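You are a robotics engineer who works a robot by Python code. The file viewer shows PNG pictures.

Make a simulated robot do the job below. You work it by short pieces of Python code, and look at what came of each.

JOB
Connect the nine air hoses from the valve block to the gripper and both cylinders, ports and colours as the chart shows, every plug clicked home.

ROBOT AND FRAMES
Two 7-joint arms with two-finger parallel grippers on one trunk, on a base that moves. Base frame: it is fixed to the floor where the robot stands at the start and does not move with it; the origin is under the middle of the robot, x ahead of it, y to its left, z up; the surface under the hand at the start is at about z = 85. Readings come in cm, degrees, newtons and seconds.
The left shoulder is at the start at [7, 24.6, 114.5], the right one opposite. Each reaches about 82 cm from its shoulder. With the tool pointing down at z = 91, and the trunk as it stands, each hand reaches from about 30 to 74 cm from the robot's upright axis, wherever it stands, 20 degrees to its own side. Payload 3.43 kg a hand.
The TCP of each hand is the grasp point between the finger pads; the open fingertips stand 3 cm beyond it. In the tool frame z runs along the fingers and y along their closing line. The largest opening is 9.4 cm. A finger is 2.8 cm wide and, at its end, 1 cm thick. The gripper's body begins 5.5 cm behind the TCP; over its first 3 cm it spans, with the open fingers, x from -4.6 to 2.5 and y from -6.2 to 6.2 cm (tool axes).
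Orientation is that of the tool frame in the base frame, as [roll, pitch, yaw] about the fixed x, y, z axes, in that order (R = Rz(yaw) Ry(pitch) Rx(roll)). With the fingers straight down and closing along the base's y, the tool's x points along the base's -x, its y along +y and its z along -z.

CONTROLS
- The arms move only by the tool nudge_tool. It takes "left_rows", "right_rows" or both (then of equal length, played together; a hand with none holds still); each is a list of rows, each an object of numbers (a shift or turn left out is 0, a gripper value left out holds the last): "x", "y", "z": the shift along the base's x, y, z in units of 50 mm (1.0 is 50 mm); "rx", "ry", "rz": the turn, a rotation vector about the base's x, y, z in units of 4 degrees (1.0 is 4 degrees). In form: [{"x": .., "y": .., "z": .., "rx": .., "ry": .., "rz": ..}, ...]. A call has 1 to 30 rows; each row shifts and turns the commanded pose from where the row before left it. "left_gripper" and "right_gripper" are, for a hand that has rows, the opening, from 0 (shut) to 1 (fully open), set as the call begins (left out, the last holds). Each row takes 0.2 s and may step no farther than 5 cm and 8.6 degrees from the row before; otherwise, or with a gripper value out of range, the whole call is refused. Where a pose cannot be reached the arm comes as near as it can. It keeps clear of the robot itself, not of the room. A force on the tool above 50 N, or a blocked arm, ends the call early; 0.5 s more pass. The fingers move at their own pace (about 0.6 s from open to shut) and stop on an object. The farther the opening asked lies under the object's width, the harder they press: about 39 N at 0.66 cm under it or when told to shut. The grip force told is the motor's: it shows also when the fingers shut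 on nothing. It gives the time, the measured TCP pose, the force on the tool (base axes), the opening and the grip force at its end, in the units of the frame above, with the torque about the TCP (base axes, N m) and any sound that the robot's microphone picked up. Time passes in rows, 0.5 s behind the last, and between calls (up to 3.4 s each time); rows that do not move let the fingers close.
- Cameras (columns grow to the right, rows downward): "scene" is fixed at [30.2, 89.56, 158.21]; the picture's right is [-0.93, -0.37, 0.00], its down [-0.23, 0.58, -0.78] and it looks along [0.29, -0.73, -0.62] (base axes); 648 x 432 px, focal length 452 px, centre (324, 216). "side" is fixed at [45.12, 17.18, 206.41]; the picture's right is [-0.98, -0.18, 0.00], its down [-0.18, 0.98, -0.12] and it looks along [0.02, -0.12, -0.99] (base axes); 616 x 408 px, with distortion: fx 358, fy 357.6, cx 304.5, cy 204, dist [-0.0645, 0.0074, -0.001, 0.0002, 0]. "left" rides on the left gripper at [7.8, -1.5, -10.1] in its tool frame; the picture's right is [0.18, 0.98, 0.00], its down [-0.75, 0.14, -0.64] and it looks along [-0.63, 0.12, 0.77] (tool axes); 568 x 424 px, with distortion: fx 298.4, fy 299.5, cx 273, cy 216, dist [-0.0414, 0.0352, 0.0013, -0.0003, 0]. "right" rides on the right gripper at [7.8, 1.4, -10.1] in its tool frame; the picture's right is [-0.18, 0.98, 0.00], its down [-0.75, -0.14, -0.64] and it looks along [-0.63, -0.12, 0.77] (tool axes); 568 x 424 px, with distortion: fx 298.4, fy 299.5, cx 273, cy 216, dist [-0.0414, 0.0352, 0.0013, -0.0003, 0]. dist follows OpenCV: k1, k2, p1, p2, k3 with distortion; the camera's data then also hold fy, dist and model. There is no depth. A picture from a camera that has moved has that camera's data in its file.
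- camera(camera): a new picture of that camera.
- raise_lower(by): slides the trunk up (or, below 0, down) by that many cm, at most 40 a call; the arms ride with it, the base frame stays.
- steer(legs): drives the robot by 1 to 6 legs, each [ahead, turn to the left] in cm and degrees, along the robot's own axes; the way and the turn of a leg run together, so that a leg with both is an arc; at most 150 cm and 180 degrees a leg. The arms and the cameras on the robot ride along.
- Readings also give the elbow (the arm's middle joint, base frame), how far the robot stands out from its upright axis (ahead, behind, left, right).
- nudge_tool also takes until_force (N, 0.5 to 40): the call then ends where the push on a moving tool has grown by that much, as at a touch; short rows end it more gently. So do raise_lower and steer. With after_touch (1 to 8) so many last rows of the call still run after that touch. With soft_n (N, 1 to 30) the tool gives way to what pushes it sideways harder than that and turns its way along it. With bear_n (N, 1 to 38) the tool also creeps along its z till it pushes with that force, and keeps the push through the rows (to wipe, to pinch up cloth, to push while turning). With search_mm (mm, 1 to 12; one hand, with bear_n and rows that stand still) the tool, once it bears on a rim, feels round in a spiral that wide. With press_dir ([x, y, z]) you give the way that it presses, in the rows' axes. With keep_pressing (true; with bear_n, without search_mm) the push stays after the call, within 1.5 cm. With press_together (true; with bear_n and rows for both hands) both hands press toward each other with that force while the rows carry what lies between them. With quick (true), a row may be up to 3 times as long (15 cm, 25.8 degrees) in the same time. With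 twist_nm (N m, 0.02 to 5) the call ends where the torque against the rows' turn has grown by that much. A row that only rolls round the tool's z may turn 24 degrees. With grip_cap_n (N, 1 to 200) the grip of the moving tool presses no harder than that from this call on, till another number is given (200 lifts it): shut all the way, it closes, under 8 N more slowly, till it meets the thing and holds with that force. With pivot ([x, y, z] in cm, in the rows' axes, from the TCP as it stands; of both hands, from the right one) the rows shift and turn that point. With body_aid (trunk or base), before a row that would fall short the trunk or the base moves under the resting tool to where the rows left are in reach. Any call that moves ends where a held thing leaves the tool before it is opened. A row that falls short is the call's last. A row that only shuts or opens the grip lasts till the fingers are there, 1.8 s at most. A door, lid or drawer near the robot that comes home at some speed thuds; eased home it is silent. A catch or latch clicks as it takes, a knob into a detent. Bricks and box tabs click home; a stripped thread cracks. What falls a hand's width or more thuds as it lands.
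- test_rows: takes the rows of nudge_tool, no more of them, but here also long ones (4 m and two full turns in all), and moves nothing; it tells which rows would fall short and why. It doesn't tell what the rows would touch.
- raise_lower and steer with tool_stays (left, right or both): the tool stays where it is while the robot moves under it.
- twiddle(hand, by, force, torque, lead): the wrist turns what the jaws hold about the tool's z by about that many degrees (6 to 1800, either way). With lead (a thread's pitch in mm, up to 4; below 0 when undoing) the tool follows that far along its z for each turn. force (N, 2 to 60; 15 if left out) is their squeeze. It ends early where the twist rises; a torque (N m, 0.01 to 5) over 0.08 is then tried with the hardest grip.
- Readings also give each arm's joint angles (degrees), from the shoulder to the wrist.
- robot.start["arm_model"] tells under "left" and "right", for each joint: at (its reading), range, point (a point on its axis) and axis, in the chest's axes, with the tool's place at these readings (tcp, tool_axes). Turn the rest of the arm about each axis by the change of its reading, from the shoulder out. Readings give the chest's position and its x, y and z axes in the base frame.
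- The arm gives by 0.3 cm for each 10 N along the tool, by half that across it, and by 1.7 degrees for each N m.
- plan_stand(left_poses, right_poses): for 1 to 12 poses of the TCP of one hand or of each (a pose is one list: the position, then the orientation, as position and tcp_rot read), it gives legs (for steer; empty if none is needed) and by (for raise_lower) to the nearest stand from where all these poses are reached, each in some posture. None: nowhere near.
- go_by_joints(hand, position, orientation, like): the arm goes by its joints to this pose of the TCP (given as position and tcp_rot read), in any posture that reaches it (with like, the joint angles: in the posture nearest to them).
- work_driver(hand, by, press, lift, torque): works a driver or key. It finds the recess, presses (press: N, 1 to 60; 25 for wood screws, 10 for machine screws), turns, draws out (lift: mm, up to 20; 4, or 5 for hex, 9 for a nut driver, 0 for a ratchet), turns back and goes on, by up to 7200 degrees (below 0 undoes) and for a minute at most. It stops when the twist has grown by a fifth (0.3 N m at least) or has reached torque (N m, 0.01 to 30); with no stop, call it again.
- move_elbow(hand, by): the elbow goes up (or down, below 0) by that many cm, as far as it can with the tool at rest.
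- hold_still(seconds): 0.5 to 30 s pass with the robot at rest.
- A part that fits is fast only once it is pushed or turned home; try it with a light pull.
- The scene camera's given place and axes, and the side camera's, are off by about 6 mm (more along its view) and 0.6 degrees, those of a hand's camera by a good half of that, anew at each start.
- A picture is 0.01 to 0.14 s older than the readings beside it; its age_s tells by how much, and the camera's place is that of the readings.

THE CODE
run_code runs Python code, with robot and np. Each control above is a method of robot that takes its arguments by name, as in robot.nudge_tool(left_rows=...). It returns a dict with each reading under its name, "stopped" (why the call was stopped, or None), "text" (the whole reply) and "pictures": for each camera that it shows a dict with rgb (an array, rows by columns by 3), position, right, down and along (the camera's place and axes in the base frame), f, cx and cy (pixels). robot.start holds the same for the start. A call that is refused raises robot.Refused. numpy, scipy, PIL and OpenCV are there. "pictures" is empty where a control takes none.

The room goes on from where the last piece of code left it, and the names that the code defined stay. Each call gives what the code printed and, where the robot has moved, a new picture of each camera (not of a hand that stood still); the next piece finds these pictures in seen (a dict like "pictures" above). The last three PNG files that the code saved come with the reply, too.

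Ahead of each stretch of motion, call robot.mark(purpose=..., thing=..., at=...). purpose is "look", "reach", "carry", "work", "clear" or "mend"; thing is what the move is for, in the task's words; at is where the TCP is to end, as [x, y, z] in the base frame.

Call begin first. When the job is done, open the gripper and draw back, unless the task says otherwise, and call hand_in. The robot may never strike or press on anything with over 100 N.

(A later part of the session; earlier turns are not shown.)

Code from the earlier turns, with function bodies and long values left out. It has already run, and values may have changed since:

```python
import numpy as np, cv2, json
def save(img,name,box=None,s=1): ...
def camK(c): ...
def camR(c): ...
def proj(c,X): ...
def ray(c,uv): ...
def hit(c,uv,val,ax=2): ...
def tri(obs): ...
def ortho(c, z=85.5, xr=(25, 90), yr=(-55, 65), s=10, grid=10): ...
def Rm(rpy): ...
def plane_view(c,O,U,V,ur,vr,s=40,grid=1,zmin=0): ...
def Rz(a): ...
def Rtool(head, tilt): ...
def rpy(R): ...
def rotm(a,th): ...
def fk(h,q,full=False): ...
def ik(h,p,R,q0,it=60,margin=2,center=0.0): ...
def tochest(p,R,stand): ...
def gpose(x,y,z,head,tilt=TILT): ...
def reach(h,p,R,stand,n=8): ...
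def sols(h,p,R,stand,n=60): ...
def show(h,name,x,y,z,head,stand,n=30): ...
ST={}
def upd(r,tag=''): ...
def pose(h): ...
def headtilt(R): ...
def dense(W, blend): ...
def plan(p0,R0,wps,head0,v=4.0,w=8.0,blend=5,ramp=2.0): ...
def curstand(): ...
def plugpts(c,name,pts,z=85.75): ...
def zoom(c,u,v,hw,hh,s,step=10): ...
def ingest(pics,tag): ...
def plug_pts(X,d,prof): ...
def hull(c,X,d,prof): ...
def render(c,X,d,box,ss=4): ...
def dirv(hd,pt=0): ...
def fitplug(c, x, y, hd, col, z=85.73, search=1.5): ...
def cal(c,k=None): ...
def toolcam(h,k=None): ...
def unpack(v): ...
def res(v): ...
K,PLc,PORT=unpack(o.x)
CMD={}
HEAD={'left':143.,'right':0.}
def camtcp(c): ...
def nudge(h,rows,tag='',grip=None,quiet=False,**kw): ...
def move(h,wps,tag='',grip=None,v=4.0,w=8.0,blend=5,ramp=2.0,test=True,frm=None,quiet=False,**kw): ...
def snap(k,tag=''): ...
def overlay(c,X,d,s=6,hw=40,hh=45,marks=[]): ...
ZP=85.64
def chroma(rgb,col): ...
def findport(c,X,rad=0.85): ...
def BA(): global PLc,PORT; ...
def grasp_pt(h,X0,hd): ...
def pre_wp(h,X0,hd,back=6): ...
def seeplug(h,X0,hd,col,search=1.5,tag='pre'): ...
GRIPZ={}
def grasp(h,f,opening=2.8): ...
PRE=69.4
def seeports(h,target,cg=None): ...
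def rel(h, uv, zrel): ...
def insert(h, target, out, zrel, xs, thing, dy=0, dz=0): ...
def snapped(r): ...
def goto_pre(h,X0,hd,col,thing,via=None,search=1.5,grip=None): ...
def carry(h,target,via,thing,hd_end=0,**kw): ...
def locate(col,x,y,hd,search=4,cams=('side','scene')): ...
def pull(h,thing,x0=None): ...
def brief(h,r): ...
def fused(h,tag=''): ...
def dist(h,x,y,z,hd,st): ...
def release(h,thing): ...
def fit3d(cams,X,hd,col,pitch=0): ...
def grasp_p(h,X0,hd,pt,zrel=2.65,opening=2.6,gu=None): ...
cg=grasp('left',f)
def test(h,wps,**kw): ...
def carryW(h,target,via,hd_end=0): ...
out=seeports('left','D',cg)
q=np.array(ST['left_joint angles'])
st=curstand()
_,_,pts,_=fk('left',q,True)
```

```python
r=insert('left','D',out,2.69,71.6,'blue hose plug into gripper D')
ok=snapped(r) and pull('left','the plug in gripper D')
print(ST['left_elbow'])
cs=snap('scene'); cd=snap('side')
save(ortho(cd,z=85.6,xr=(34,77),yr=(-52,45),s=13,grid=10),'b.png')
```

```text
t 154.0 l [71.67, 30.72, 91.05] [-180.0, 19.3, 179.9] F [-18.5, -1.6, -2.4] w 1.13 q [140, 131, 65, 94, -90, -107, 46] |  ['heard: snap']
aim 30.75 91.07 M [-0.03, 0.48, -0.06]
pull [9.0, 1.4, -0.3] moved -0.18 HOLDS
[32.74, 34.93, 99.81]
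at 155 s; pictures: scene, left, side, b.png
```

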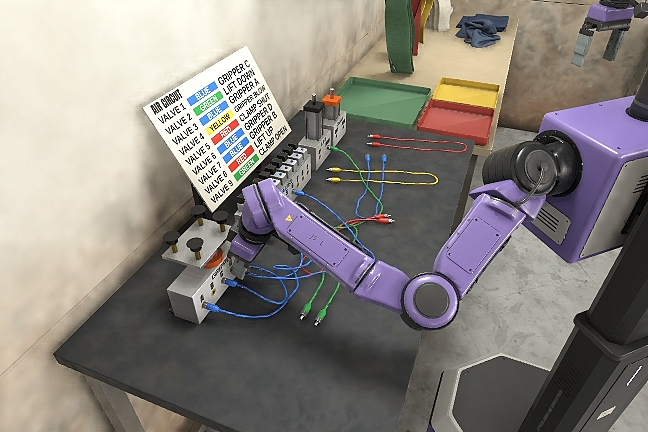

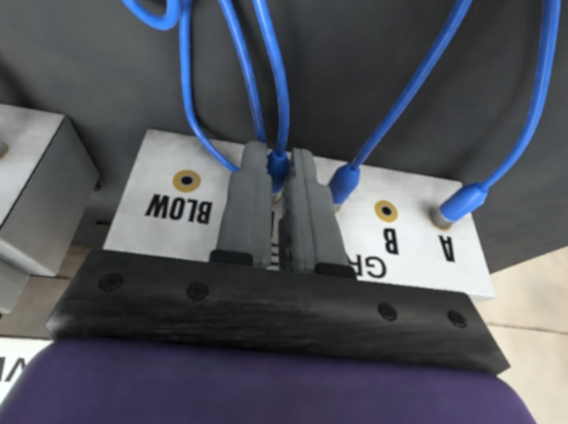

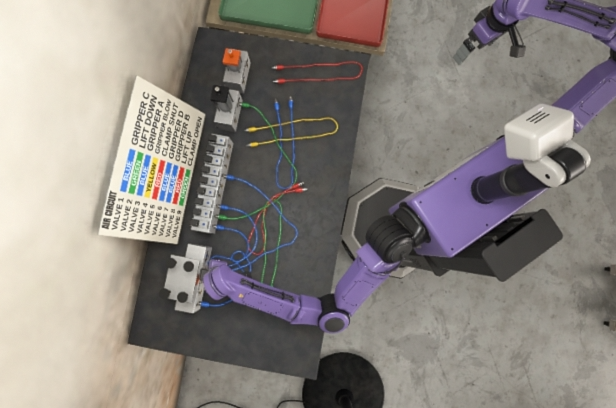

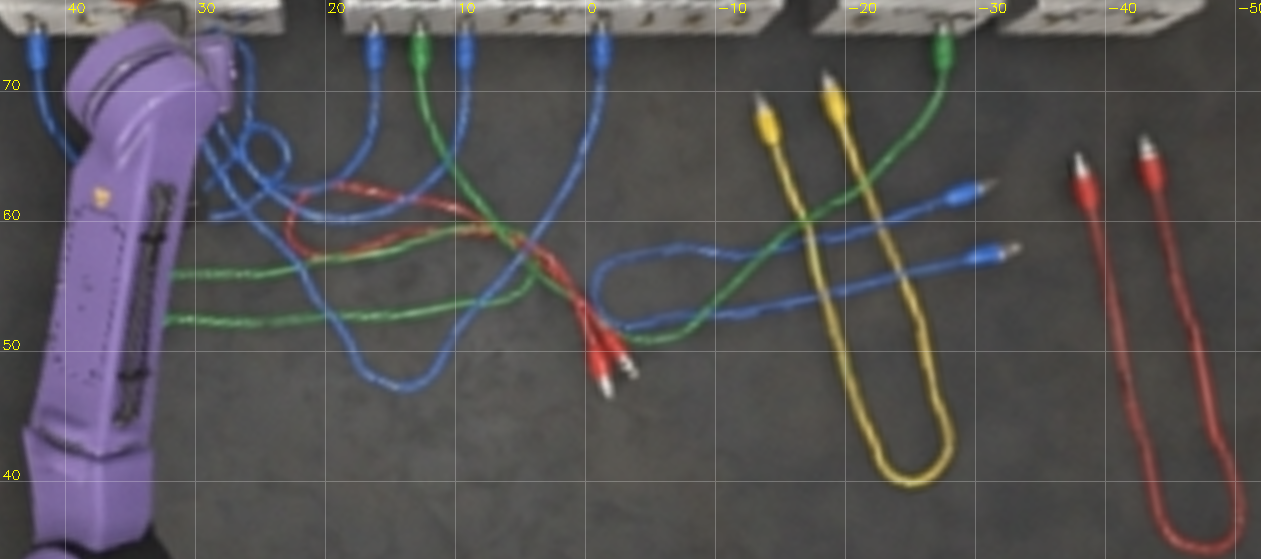

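```python
def brief(h,r):
    extra=[l for l in r['text'].split('\n') if not any(l.startswith(s) for s in('left','right','clock','trunk','robot x','stands','chest','stopped'))]
    print('t',r.get('clock'),h[0],ST[h+'_position'],ST[h+'_tcp_rot'],'F',ST[h+'_ft_force'],'w',ST[h+'_gripper_width'],'q',np.round(ST[h+'_joint angles']).astype(int).tolist(),'el',np.round(ST[h+'_elbow']).astype(int).tolist(),'|',(r['stopped'] or '')[:110],extra)
def pull(h,thing):
    F=ST[h+'_ft_force'][0]; x0=ST[h+'_position'][0]; b=(max(-F,0)+4.5)/23
    robot.mark(purpose="work",thing='light pull on '+thing,at=ST[h+'_position'])
    nudge(h,[dict(x=-b*0.5/5),dict(x=-b*0.35/5),dict(x=-b*0.15/5),{},{}],'pull',quiet=True)
    F=ST[h+'_ft_force'][0]
    if F<3 and x0-ST[h+'_position'][0]<0.3:
        nudge(h,[dict(x=-(4.8-F)/21/5),{},{}],'pull',quiet=True)
    ok=ST[h+'_ft_force'][0]>2.8 and x0-ST[h+'_position'][0]<0.35
    print('pull',ST[h+'_ft_force'],'moved',round(ST[h+'_position'][0]-x0,2),'HOLDS' if ok else 'UNSURE'); return ok
p=release('left','blue hose plug in gripper D')
r=move('left',[[p[0]-1.2,p[1],p[2]+3.8,0,20],[60,24,97,-8,20]],'back',blend=3,ramp=1.5)
robot.mark(purpose="reach",thing="plug of the fourth blue hose",at=[56.7,-29.9,88.3])
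r=upd(robot.raise_lower(by=9),'up'); brief('left',r)
r=upd(robot.steer(legs=[[9,-6]]),'steer'); brief('left',r); print(ST['robot x, y, heading'],ST['chest position'])
CMD['left']=pose('left'); HEAD['left']=headtilt(CMD['left'][1])[0]
```

```text
t 159.1 l [59.5, 24.17, 97.1] [180.0, 19.6, 171.9] F [0.6, -0.6, -0.3] w 2.11 q [128, 144, 78, 127, -73, -123, 61] el [25, 37, 100] |  []
t 160.8 l [59.51, 23.98, 105.91] [-180.0, 19.4, 171.9] F [-0.5, 0.1, 0.0] w 2.11 q [128, 144, 78, 127, -72, -123, 61] el [26, 37, 109] |  []
t 162.9 l [67.54, 10.85, 106.14] [180.0, 19.4, 165.9] F [0.7, -1.4, 0.4] w 2.11 q [128, 144, 78, 127, -73, -123, 61] el [35, 27, 109] |  []
[5.94, -7.15, -52.8] [5.95, -6.96, 123.33]
at 163 s; pictures: scene, right, left, side
```

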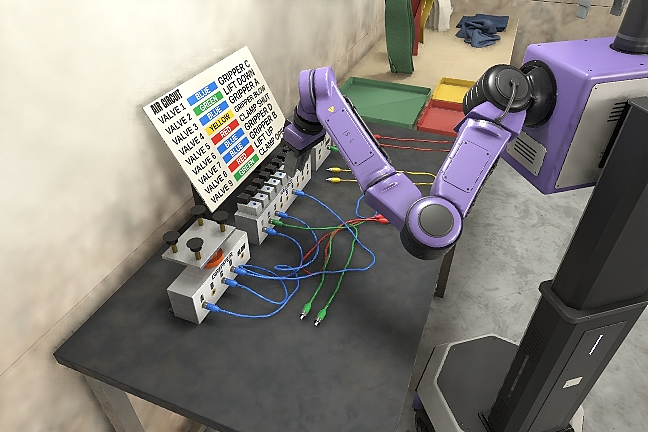

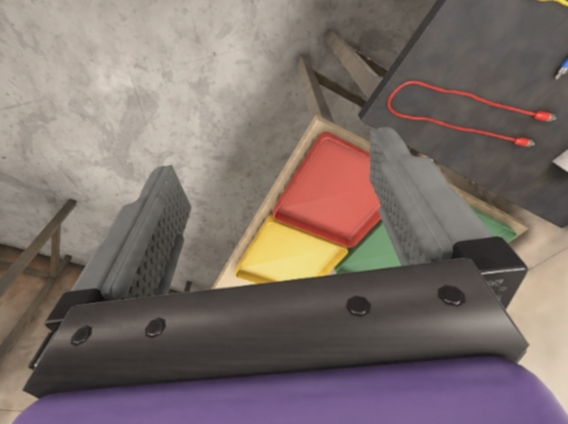

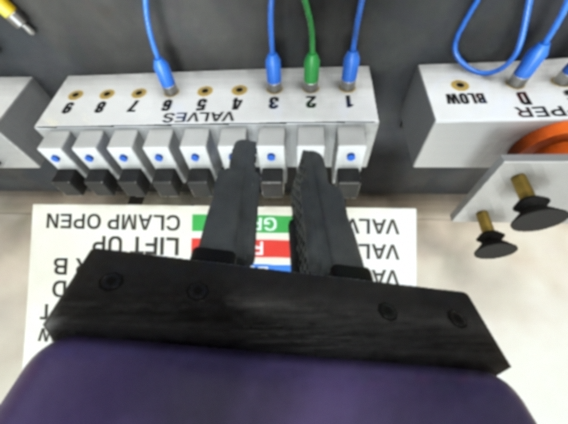

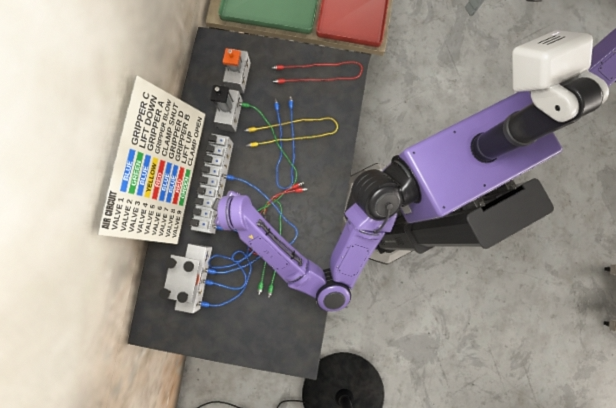

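```python
o=locate('blue',57.3,-31.8,-72,1.0)
X0=np.array([57.45,-31.75,ZP]); hd=-72; w=pre_wp('left',X0,hd,7); st=curstand(); print(st,np.round(w,1))
def world(pts,st): return np.array(pts)@Rz(st[2]).T+[st[0],st[1],st[3]]
q0=np.array(ST['left_joint angles'])
Sx=[q for q in reach('left',*(np.array(w[:3]),Rtool(hd,20)),st,60) if q[5]<0]
last=-999
for q in sorted(Sx,key=lambda q:q[2]):
    if q[2]-last<8: continue
    last=q[2]
    path=[fk('left',q0+(q-q0)*t,True) for t in np.linspace(0,1,11)]
    tp=world([x[0] for x in path],st); el=world([x[2][3] for x in path],st)
    print(np.round(q).astype(int),'el',np.round(el[-1]),'min el z',round(el[:,2].min()),'tool',np.round(tp[[2,4,6,8]]).astype(int).tolist())
```

```text
side [ 57.62 -31.37  85.64] -75 1.56
scene [ 59.69 -27.68  85.64] -4 1.53
(5.95, -6.96, np.float64(-52.835598750976075), 123.33) [ 56.1 -27.6  94.9 -72.   20. ]
[ 135  -21  -19  122  111  -38 -100] el [ 35. -20. 141.] min el z 109 tool [[56, -14, 108], [39, -21, 110], [32, -25, 108], [38, -28, 97]]
[ 141   10   -5  122   85   -6 -111] el [ 46. -11. 144.] min el z 109 tool [[58, -14, 110], [44, -24, 114], [38, -31, 112], [42, -34, 102]]
[139  42  10 122 -90 -27  55] el [ 55.   1. 138.] min el z 109 tool [[69, -5, 107], [66, -18, 106], [60, -26, 103], [56, -29, 98]]
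[134  55  20 122 -91 -41  54] el [ 57.   5. 133.] min el z 109 tool [[70, -3, 107], [68, -15, 106], [63, -23, 103], [59, -27, 99]]
[123  66  34 122 -92 -53  54] el [ 58.   8. 129.] min el z 109 tool [[70, 0, 107], [69, -11, 106], [66, -19, 103], [61, -25, 99]]
[108  72  52 122 -93 -61  53] el [ 58.  10. 125.] min el z 109 tool [[70, 2, 107], [70, -7, 106], [68, -16, 104], [63, -23, 100]]
[ 95  74  66 122 -93 -66  53] el [ 58.  10. 123.] min el z 109 tool [[70, 4, 108], [71, -5, 107], [69, -13, 104], [64, -21, 100]]
[ 80  75  82 122 -94 -70  53] el [ 58.  11. 121.] min el z 109 tool [[71, 5, 108], [72, -3, 108], [70, -12, 105], [65, -20, 101]]
at 163 s; pictures: none, as the robot has not moved
```

```python
r=upd(robot.go_by_joints(hand='left',position=[float(a) for a in w[:3]],orientation=rpy(Rtool(hd,20)),like=[134,55,20,122,-91,-41,54]),'pre'); brief('left',r)
CMD['left']=(np.array(w[:3]),Rtool(hd,20)); HEAD['left']=hd
f=seeplug('left',X0,hd,'blue')
```

```text
t 166.0 l [56.19, -27.61, 94.85] [-179.8, 20.1, 108.1] F [0.0, -0.2, 0.9] w 2.11 q [136, 53, 17, 122, -91, -38, 54] el [56, 4, 134] |  []
fit [ 57.55 -31.54  85.64] -77.1 1.09 est [ 56.13 -27.63  94.85]
at 166 s; pictures: scene, left, side, a.png
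```

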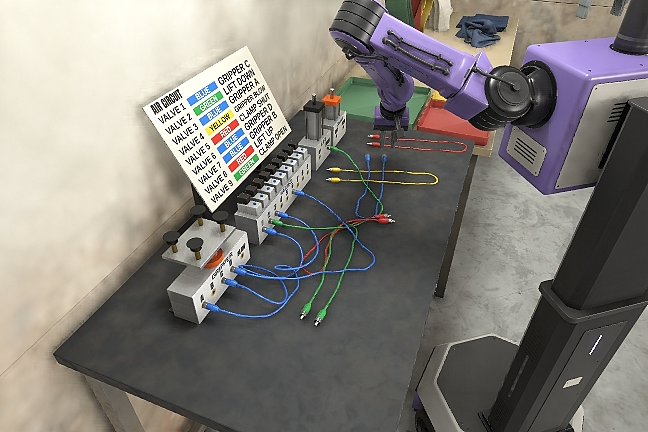

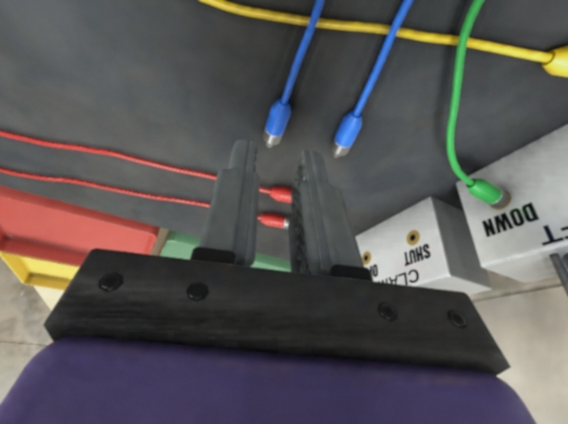

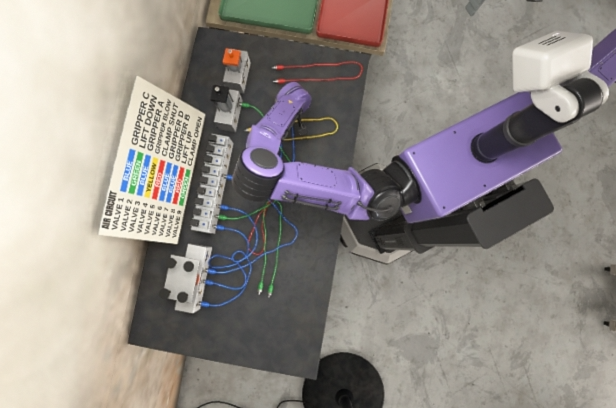

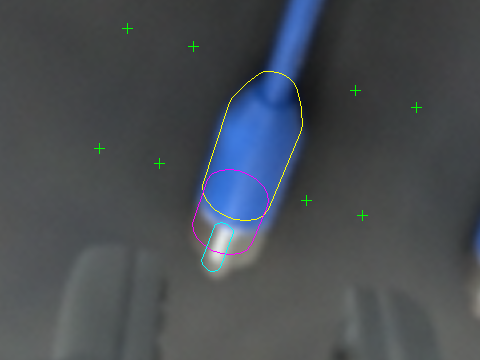

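```python
cg=grasp('left',f)
robot.mark(purpose="carry",thing="blue hose drawn out from under the yellow one, its plug to valve 7",at=[71.7,-4.2,91.0])
p=CMD['left'][0]
r=move('left',[[p[0]+0.3,p[1]-2,92.5,-78,20],[55,-48,96,-85,20],[53,-59,108,-85,20]],'drawout',v=2.8,blend=6)
cs=snap('scene'); save(zoom(cs,390,165,75,62,7,0),'a.png')
```

```text
t 168.5 l [57.08, -29.7, 88.19] [-179.9, 19.8, 102.9] F [0.3, 0.1, 1.0] w 1.19 q [120, 46, 22, 111, -96, -29, 50] el [57, -1, 131] |  []
force at bottom [0.4, -0.1, 0.3]
grip at [ 57.12 -29.67  88.26]
t 172.3 l [53.03, -58.97, 108.08] [179.4, 20.0, 94.7] F [-0.5, 0.0, -0.6] w 1.19 q [107, 7, 57, 48, -38, -70, 21] el [48, -19, 130] |  []
at 172 s; pictures: scene, left, side, a.png
```

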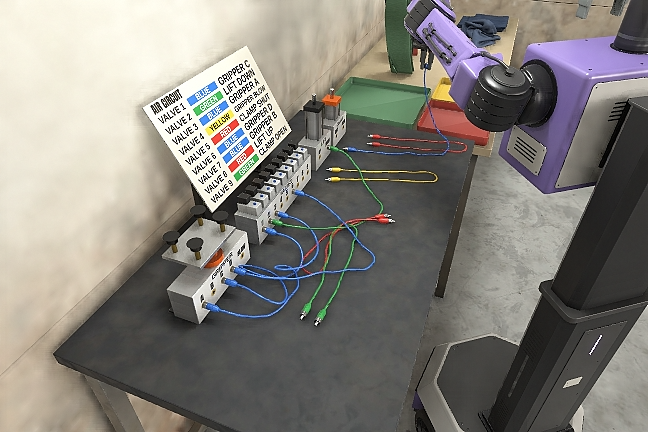

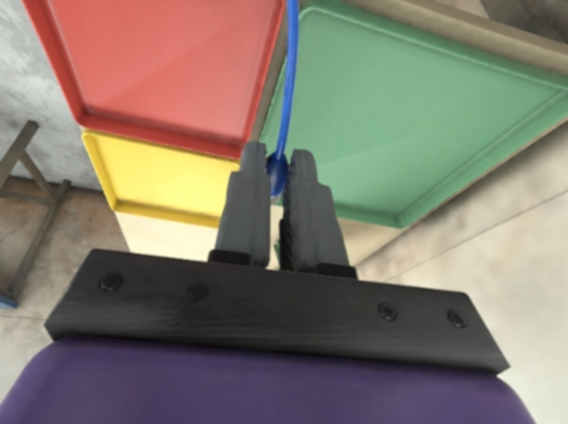

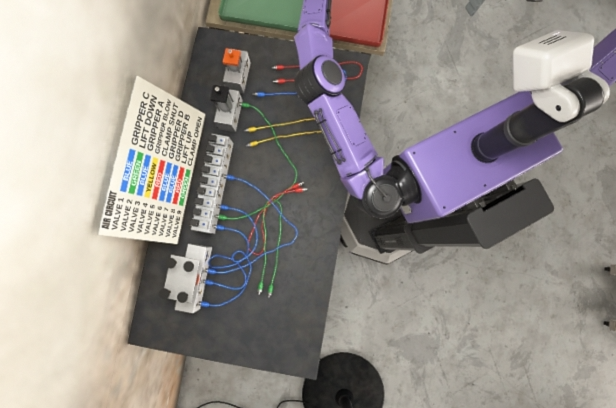

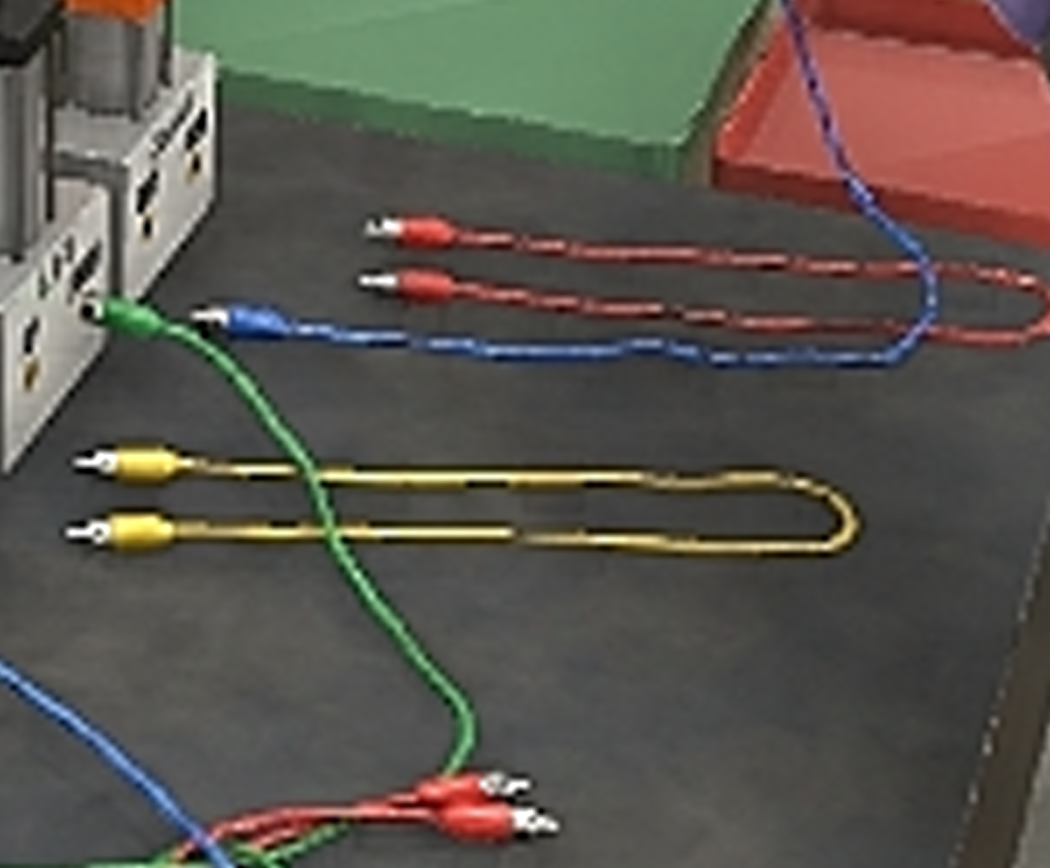

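```python
y=PORT['V7'][1]; z=PORT['V7'][2]+GRIPZ['left']-85.66+0.03
r=move('left',[[57,-35,107,-55,20],[62,-10,99,-8,20],[65.5,y,z+0.8,0,20],[PRE,y,z,0,20]],'preV7',blend=6,w=8.5,ramp=1.5)
out=seeports('left','V7',cg)
```

```text
t 176.4 l [69.14, -4.18, 90.84] [179.7, 20.2, 179.7] F [0.7, -0.2, -0.2] w 1.19 q [151, 44, -29, 120, -112, -23, 123] el [54, 6, 139] |  []
est [69.25 -4.23 90.87] [('V4', [-0.02, 0.08]), ('V5', [-0.06, 0.09]), ('V9', [0.01, 0.13])]
at 176 s; pictures: scene, left, side, a.png
```

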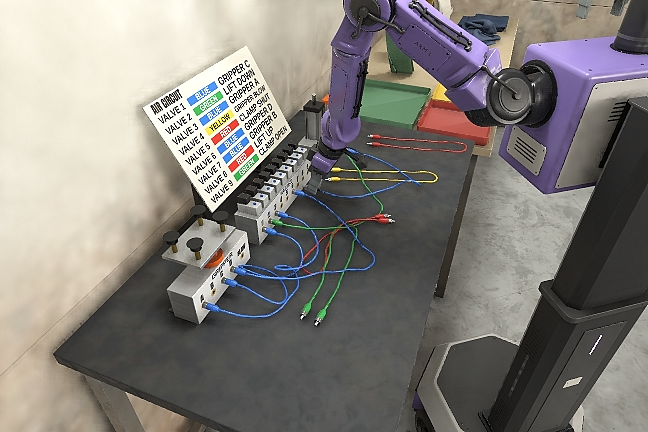

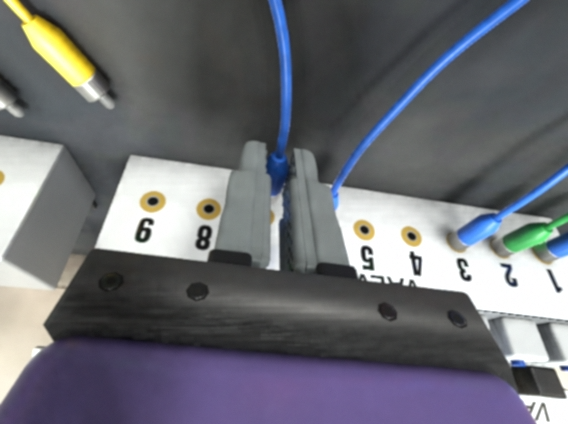

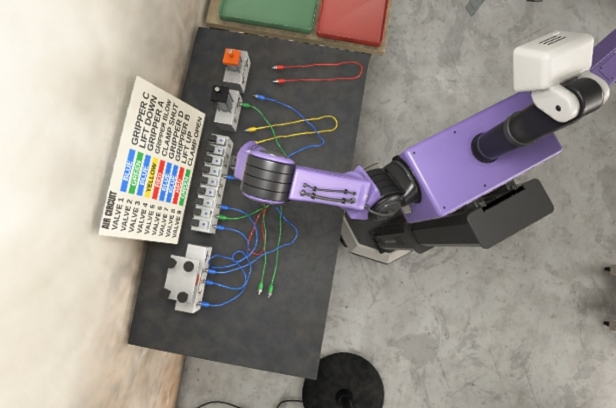

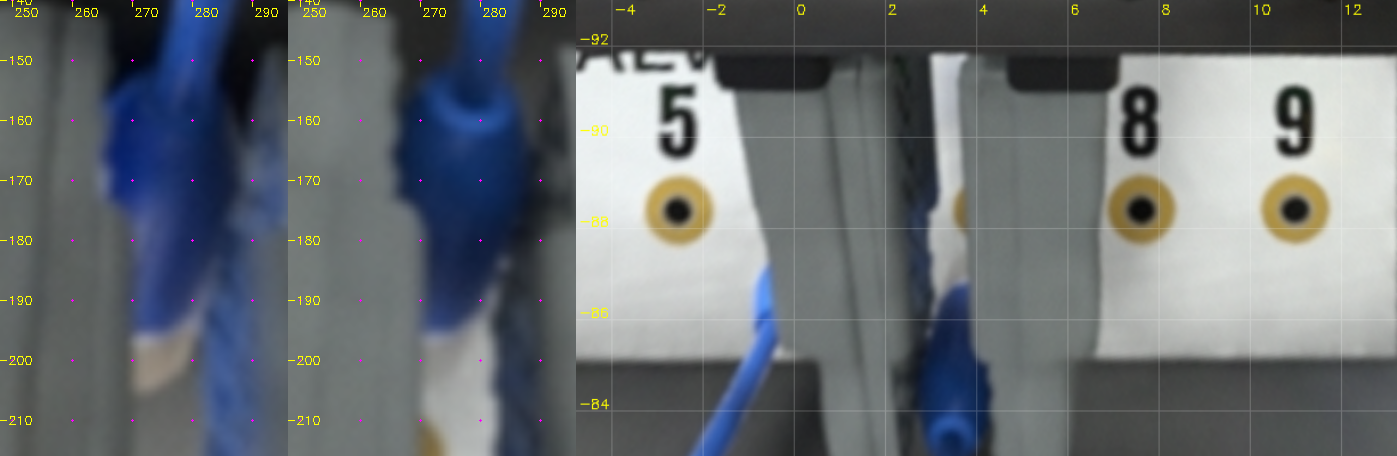

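```python
r=insert('left','V7',out,2.60,71.55,'blue hose plug into valve 7')
ok=snapped(r) and pull('left','the plug in valve 7')
x=hit(snap('side'),(257,96.5),ZP)[0]; print(x)
o=locate('blue',x[0],x[1],-15,1.2)
if ok:
    p=release('left','blue hose plug in valve 7')
    f=goto_pre('left',o[0][0],o[0][1],'blue','second plug of the fourth blue hose',via=[[66,-14,97.5,-4,20]])
```

```text
t 179.4 l [71.47, -4.22, 91.11] [179.8, 19.3, 179.6] F [-15.6, -1.6, -1.9] w 1.19 q [144, 36, -30, 114, -103, -11, 113] el [54, 1, 140] |  ['heard: snap']
aim -4.26 91.0 M [-0.04, 0.38, -0.06]
pull [5.3, -0.5, -4.8] moved -0.05 HOLDS
[ 69.4938079  -31.19309369  85.64      ]
side [ 69.2  -31.46  85.64] -8 1.57
scene [ 69.25 -31.1   85.64] 3 1.28
t 186.0 l [64.85, -30.76, 93.95] [179.9, 19.9, 172.4] F [0.1, -0.7, 0.3] w 2.11 q [129, 15, 6, 100, -59, -32, 104] el [50, -12, 139] |  []
fit [ 69.41 -31.49  85.64] -3.5 1.09 est [ 64.99 -30.82  93.95]
at 186 s; pictures: scene, left, side, a.png
```

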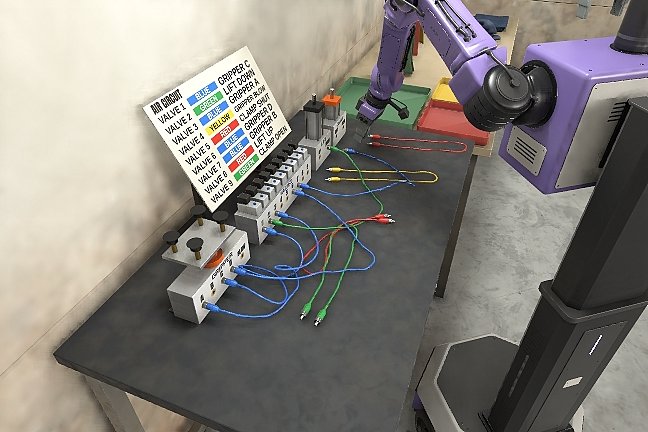

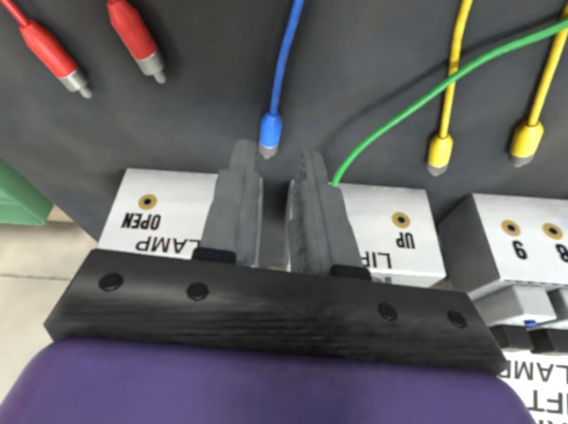

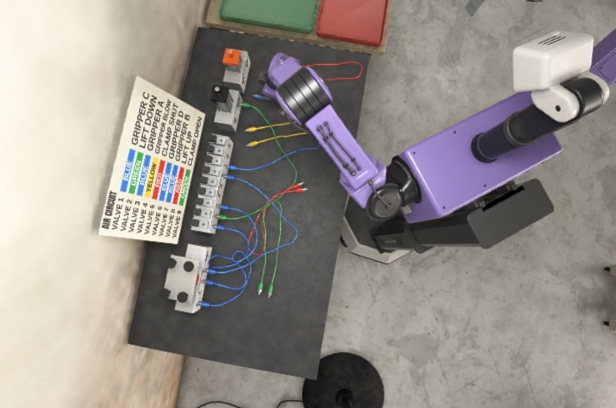

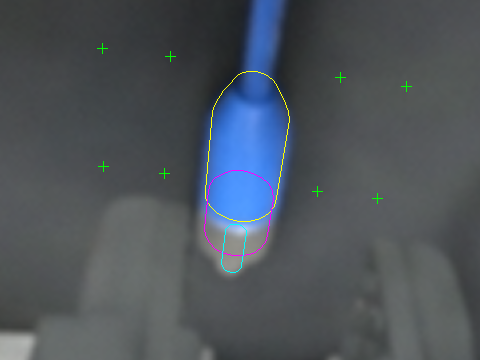

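```python
cg=grasp('left',f,opening=2.5)
for via in([[65,-20,113,0,20],[66,10,120,0,20],[62,37.9,100,0,20]],[[65,-20,108,0,20],[66,10,112,0,20],[62,37.9,100,0,20]],[[65,-20,103,0,20],[66,10,105,0,20],[63,37.9,98,0,20]]):
    t=test('left',carryW('left','B',via)); print(t)
    if 'every row is in reach' in t:
        r=carry('left','B',via,'blue hose plug to gripper B'); out=seeports('left','B',cg); break
```

```text
t 188.3 l [67.32, -31.38, 88.33] [-179.7, 20.1, 176.2] F [0.2, 0.8, 1.1] w 1.15 q [118, 15, 6, 89, -59, -30, 105] el [51, -14, 134] |  []
force at bottom [0.4, -0.6, 0.5]
grip at [ 67.38 -31.37  88.26]
every row is in reach
t 194.9 l [69.55, 38.15, 90.93] [180.0, 20.0, -179.8] F [-0.2, -1.0, 0.8] w 1.16 q [149, 65, -89, 82, 90, -49, -84] el [54, 15, 132] |  []
est [69.45 38.04 90.91] [('BLOW', [-0.0, 0.01])]
at 195 s; pictures: scene, left, side, a.png
```

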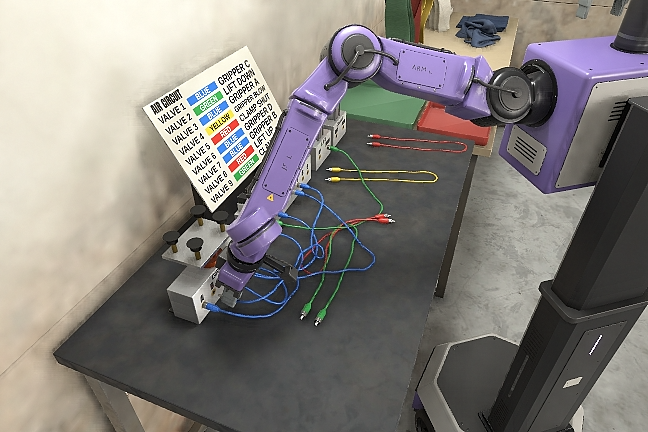

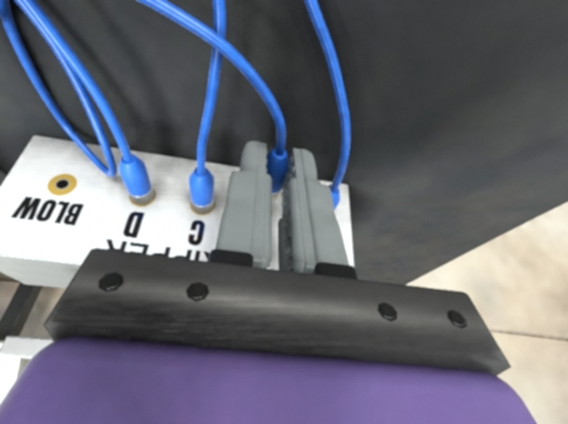

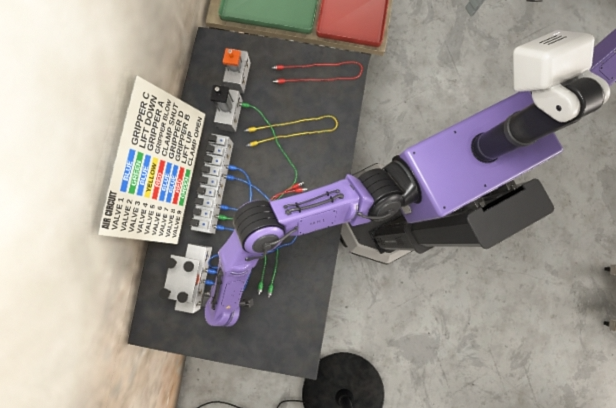

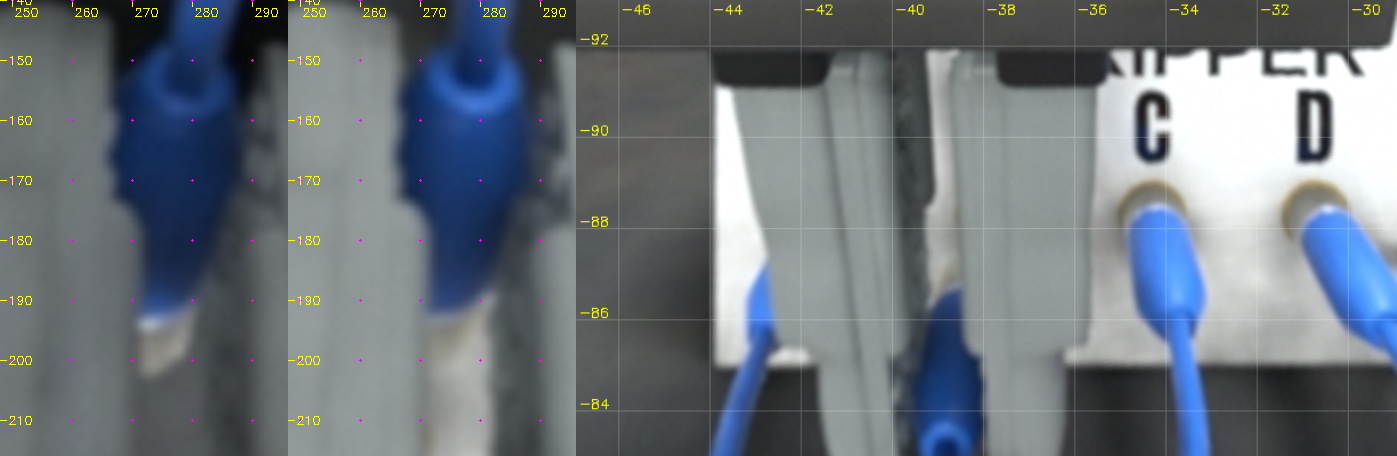

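```python
r=insert('left','B',out,2.63,71.65,'blue hose plug into gripper B')
ok=snapped(r) and pull('left','the plug in gripper B')
cs=snap('scene'); cd=snap('side')
save(zoom(cs,345,230,90,85,6,0),'a.png')
```

```text
t 197.8 l [71.69, 37.84, 91.1] [-179.9, 19.3, -179.8] F [-13.0, 0.4, 1.5] w 1.16 q [146, 66, -86, 78, 85, -48, -77] el [55, 15, 131] |  ['heard: snap']
aim 37.91 90.93 M [0.02, 0.33, 0.02]
pull [4.6, 4.7, 0.8] moved -0.1 HOLDS
at 200 s; pictures: scene, left, side, a.png
```

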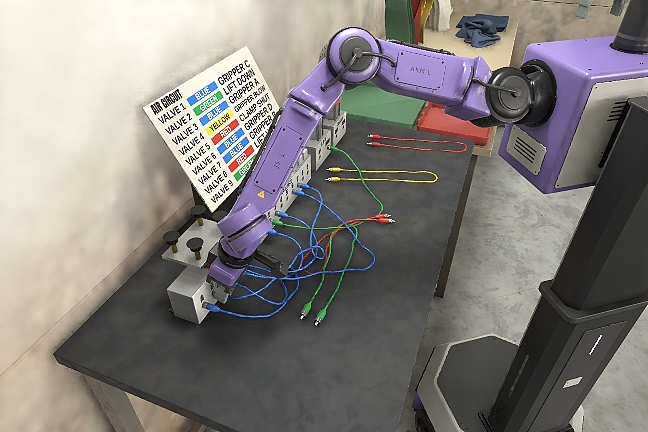

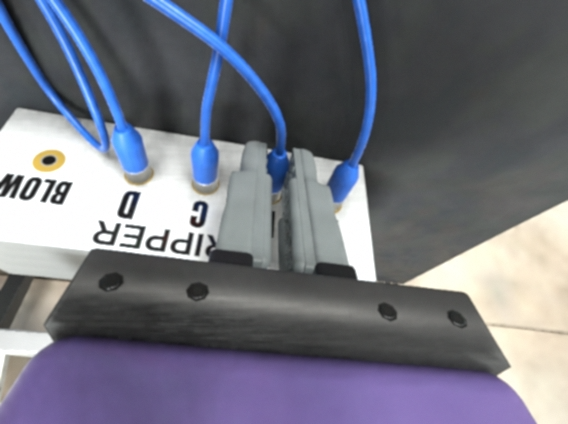

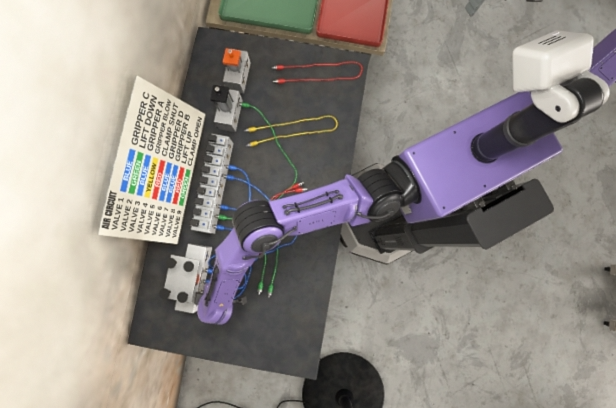

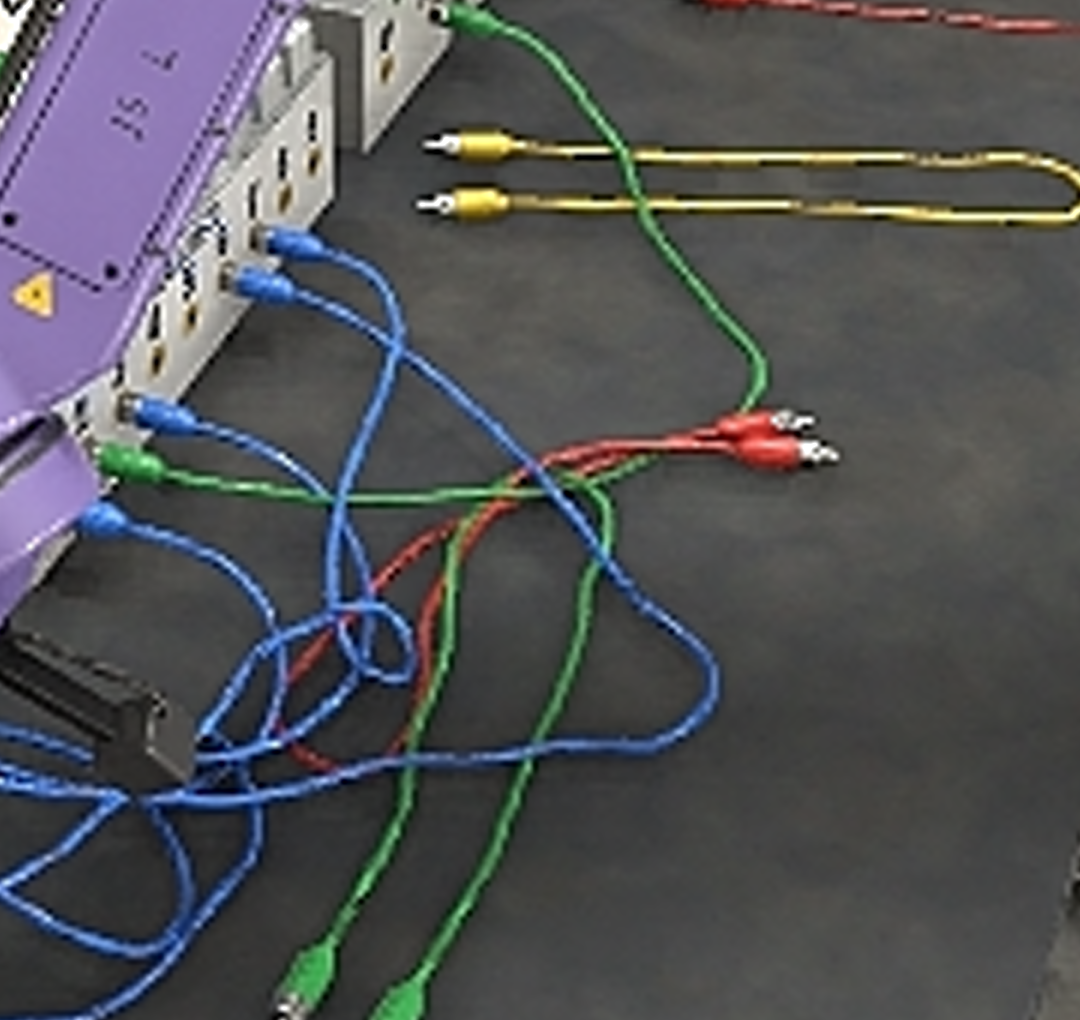

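```python
o=locate('yellow',67.8,-14,17,1.0)
X0=np.array([67.9,-14.0,ZP]); hd=20
p=release('left','blue hose plug in gripper B')
try:
    f=goto_pre('left',X0,hd,'yellow','plug of the yellow hose',via=[[66,28,101,2,20],[65,0,101,12,20]])
except RuntimeError as e: print(e)
```

```text
side [ 68.14 -14.13  85.64] 22 1.55
scene [ 68.48 -14.13  85.64] 18 1.38
t 205.4 l [63.73, -15.4, 93.69] [-179.8, 19.8, -160.5] F [1.2, -0.4, 0.4] w 2.13 q [128, -18, -27, 120, 72, -17, 8] el [38, -21, 138] |  []
fit [ 68.5  -13.9   85.64] 27.3 1.1 est [ 63.88 -15.42  93.76]
at 205 s; pictures: scene, left, side, a.png
```

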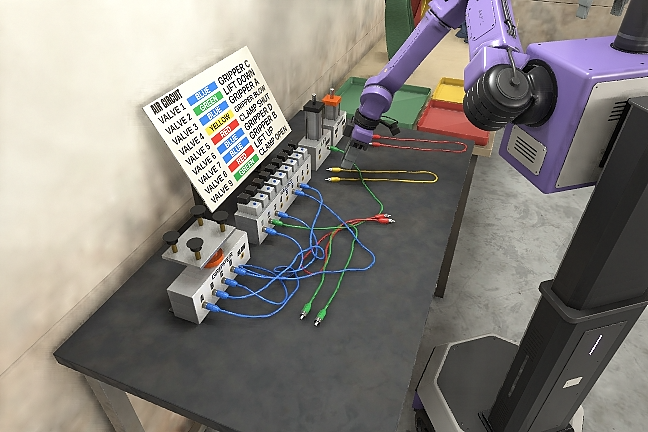

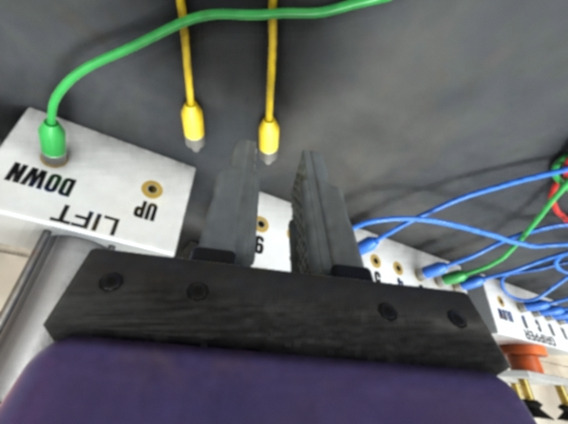

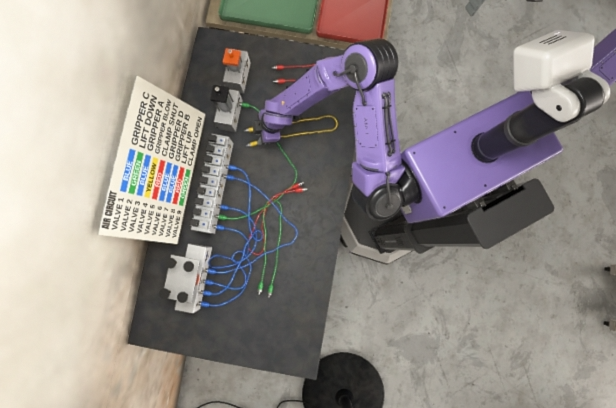

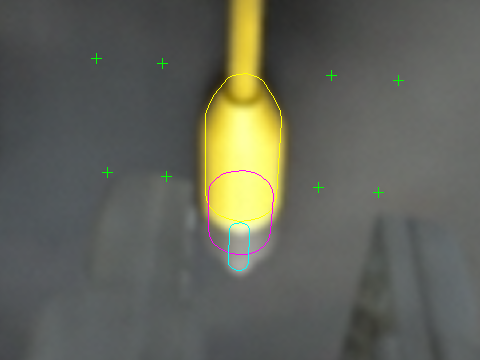

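```python
def carry2(h,target,via,thing,hd_end=0,top=None):
    y=PORT[target][1]; p=CMD[h][0]; hd0=HEAD[h]
    robot.mark(purpose="carry",thing=thing,at=[71.7,y,91.0])
    z=PORT[target][2]+GRIPZ[h]-85.66+0.03
    W=[[p[0],p[1],top or 95,hd0+(hd_end-hd0)*0.04,20]]+via+[[67.6,y,z+3.2,hd_end,20],[PRE,y,z,hd_end,20]]
    return move(h,W,'pre'+target,blend=4,w=8.5,ramp=1.8)
cg=grasp('left',f,opening=2.6)
r=carry2('left','BLOW',[[68,-6,102,15,20],[66,22,101,0,20]],'yellow hose plug to gripper BLOW')
out=seeports('left','BLOW',cg)
```

```text
t 208.0 l [66.68, -14.91, 88.23] [-179.9, 20.2, -153.0] F [-0.8, 1.1, 1.1] w 1.2 q [116, -13, -30, 110, 68, -16, 20] el [42, -22, 134] |  []
force at bottom [-0.3, 0.3, 1.8]
grip at [ 66.68 -14.89  88.22]
t 211.8 l [69.41, 26.05, 91.08] [179.7, 19.8, -179.9] F [0.2, -0.6, 0.1] w 1.2 q [157, 51, -79, 104, 88, -27, -97] el [53, 12, 138] |  []
est [69.41 26.08 90.95] []
at 212 s; pictures: scene, left, side, a.png
```

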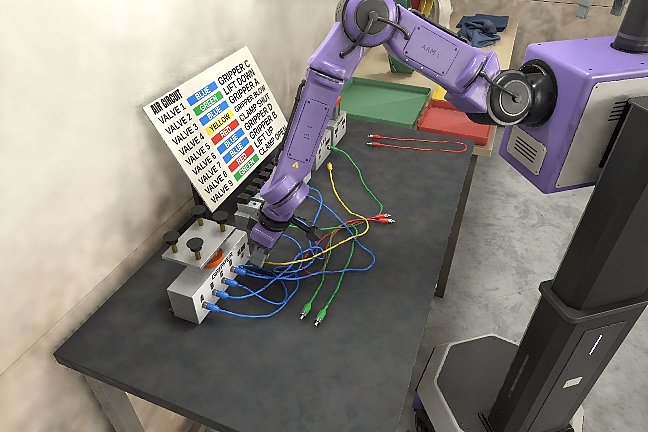

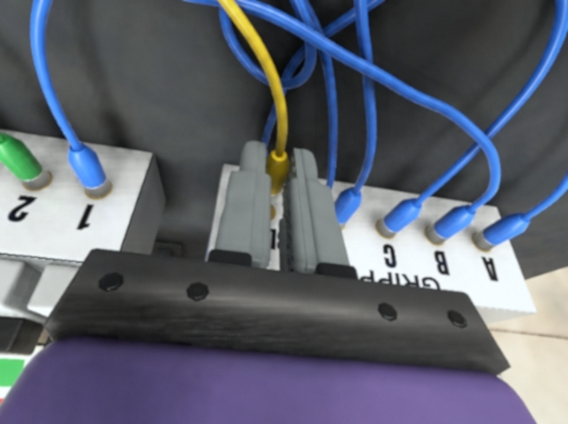

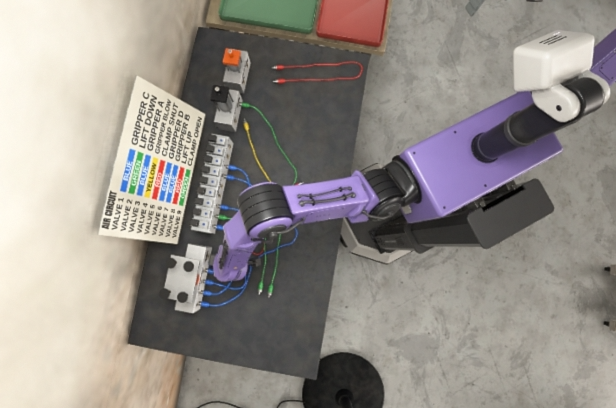

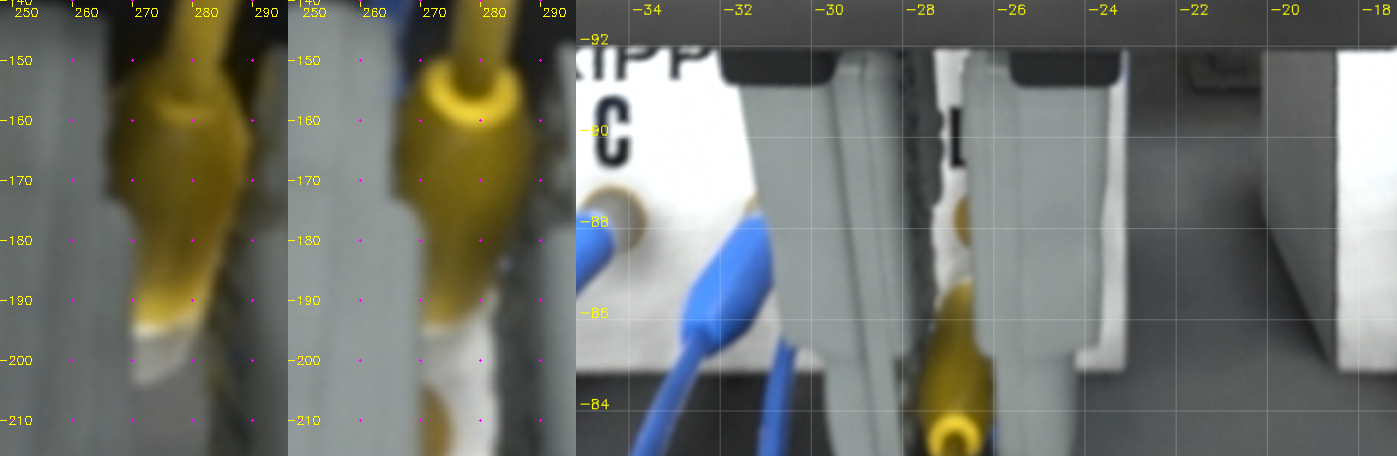

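```python
r=insert('left','BLOW',[],2.59,71.6,'yellow hose plug into gripper BLOW',dy=-0.03,dz=-0.11)
ok=snapped(r) and pull('left','the plug in gripper BLOW')
x=hit(snap('side'),(245,123),ZP)[0]; print(x)
o=locate('yellow',x[0],x[1],-55,1.5)
cs=snap('scene'); save(zoom(cs,345,205,70,62,7,0),'a.png')
```

```text
t 214.7 l [71.52, 26.09, 90.89] [179.8, 19.3, -179.9] F [-10.5, -0.4, 2.8] w 1.2 q [149, 52, -74, 98, 85, -30, -88] el [55, 10, 136] |  ['heard: snap']
aim 26.13 90.77 M [-0.01, 0.2, 0.02]
pull [4.0, 1.4, 2.7] moved -0.05 HOLDS
[ 71.74257675 -20.91461963  85.64      ]
side [ 71.64 -20.66  85.64] -63 1.56
scene [ 71.47 -20.47  85.64] -66 1.42
at 217 s; pictures: scene, left, side, a.png
```

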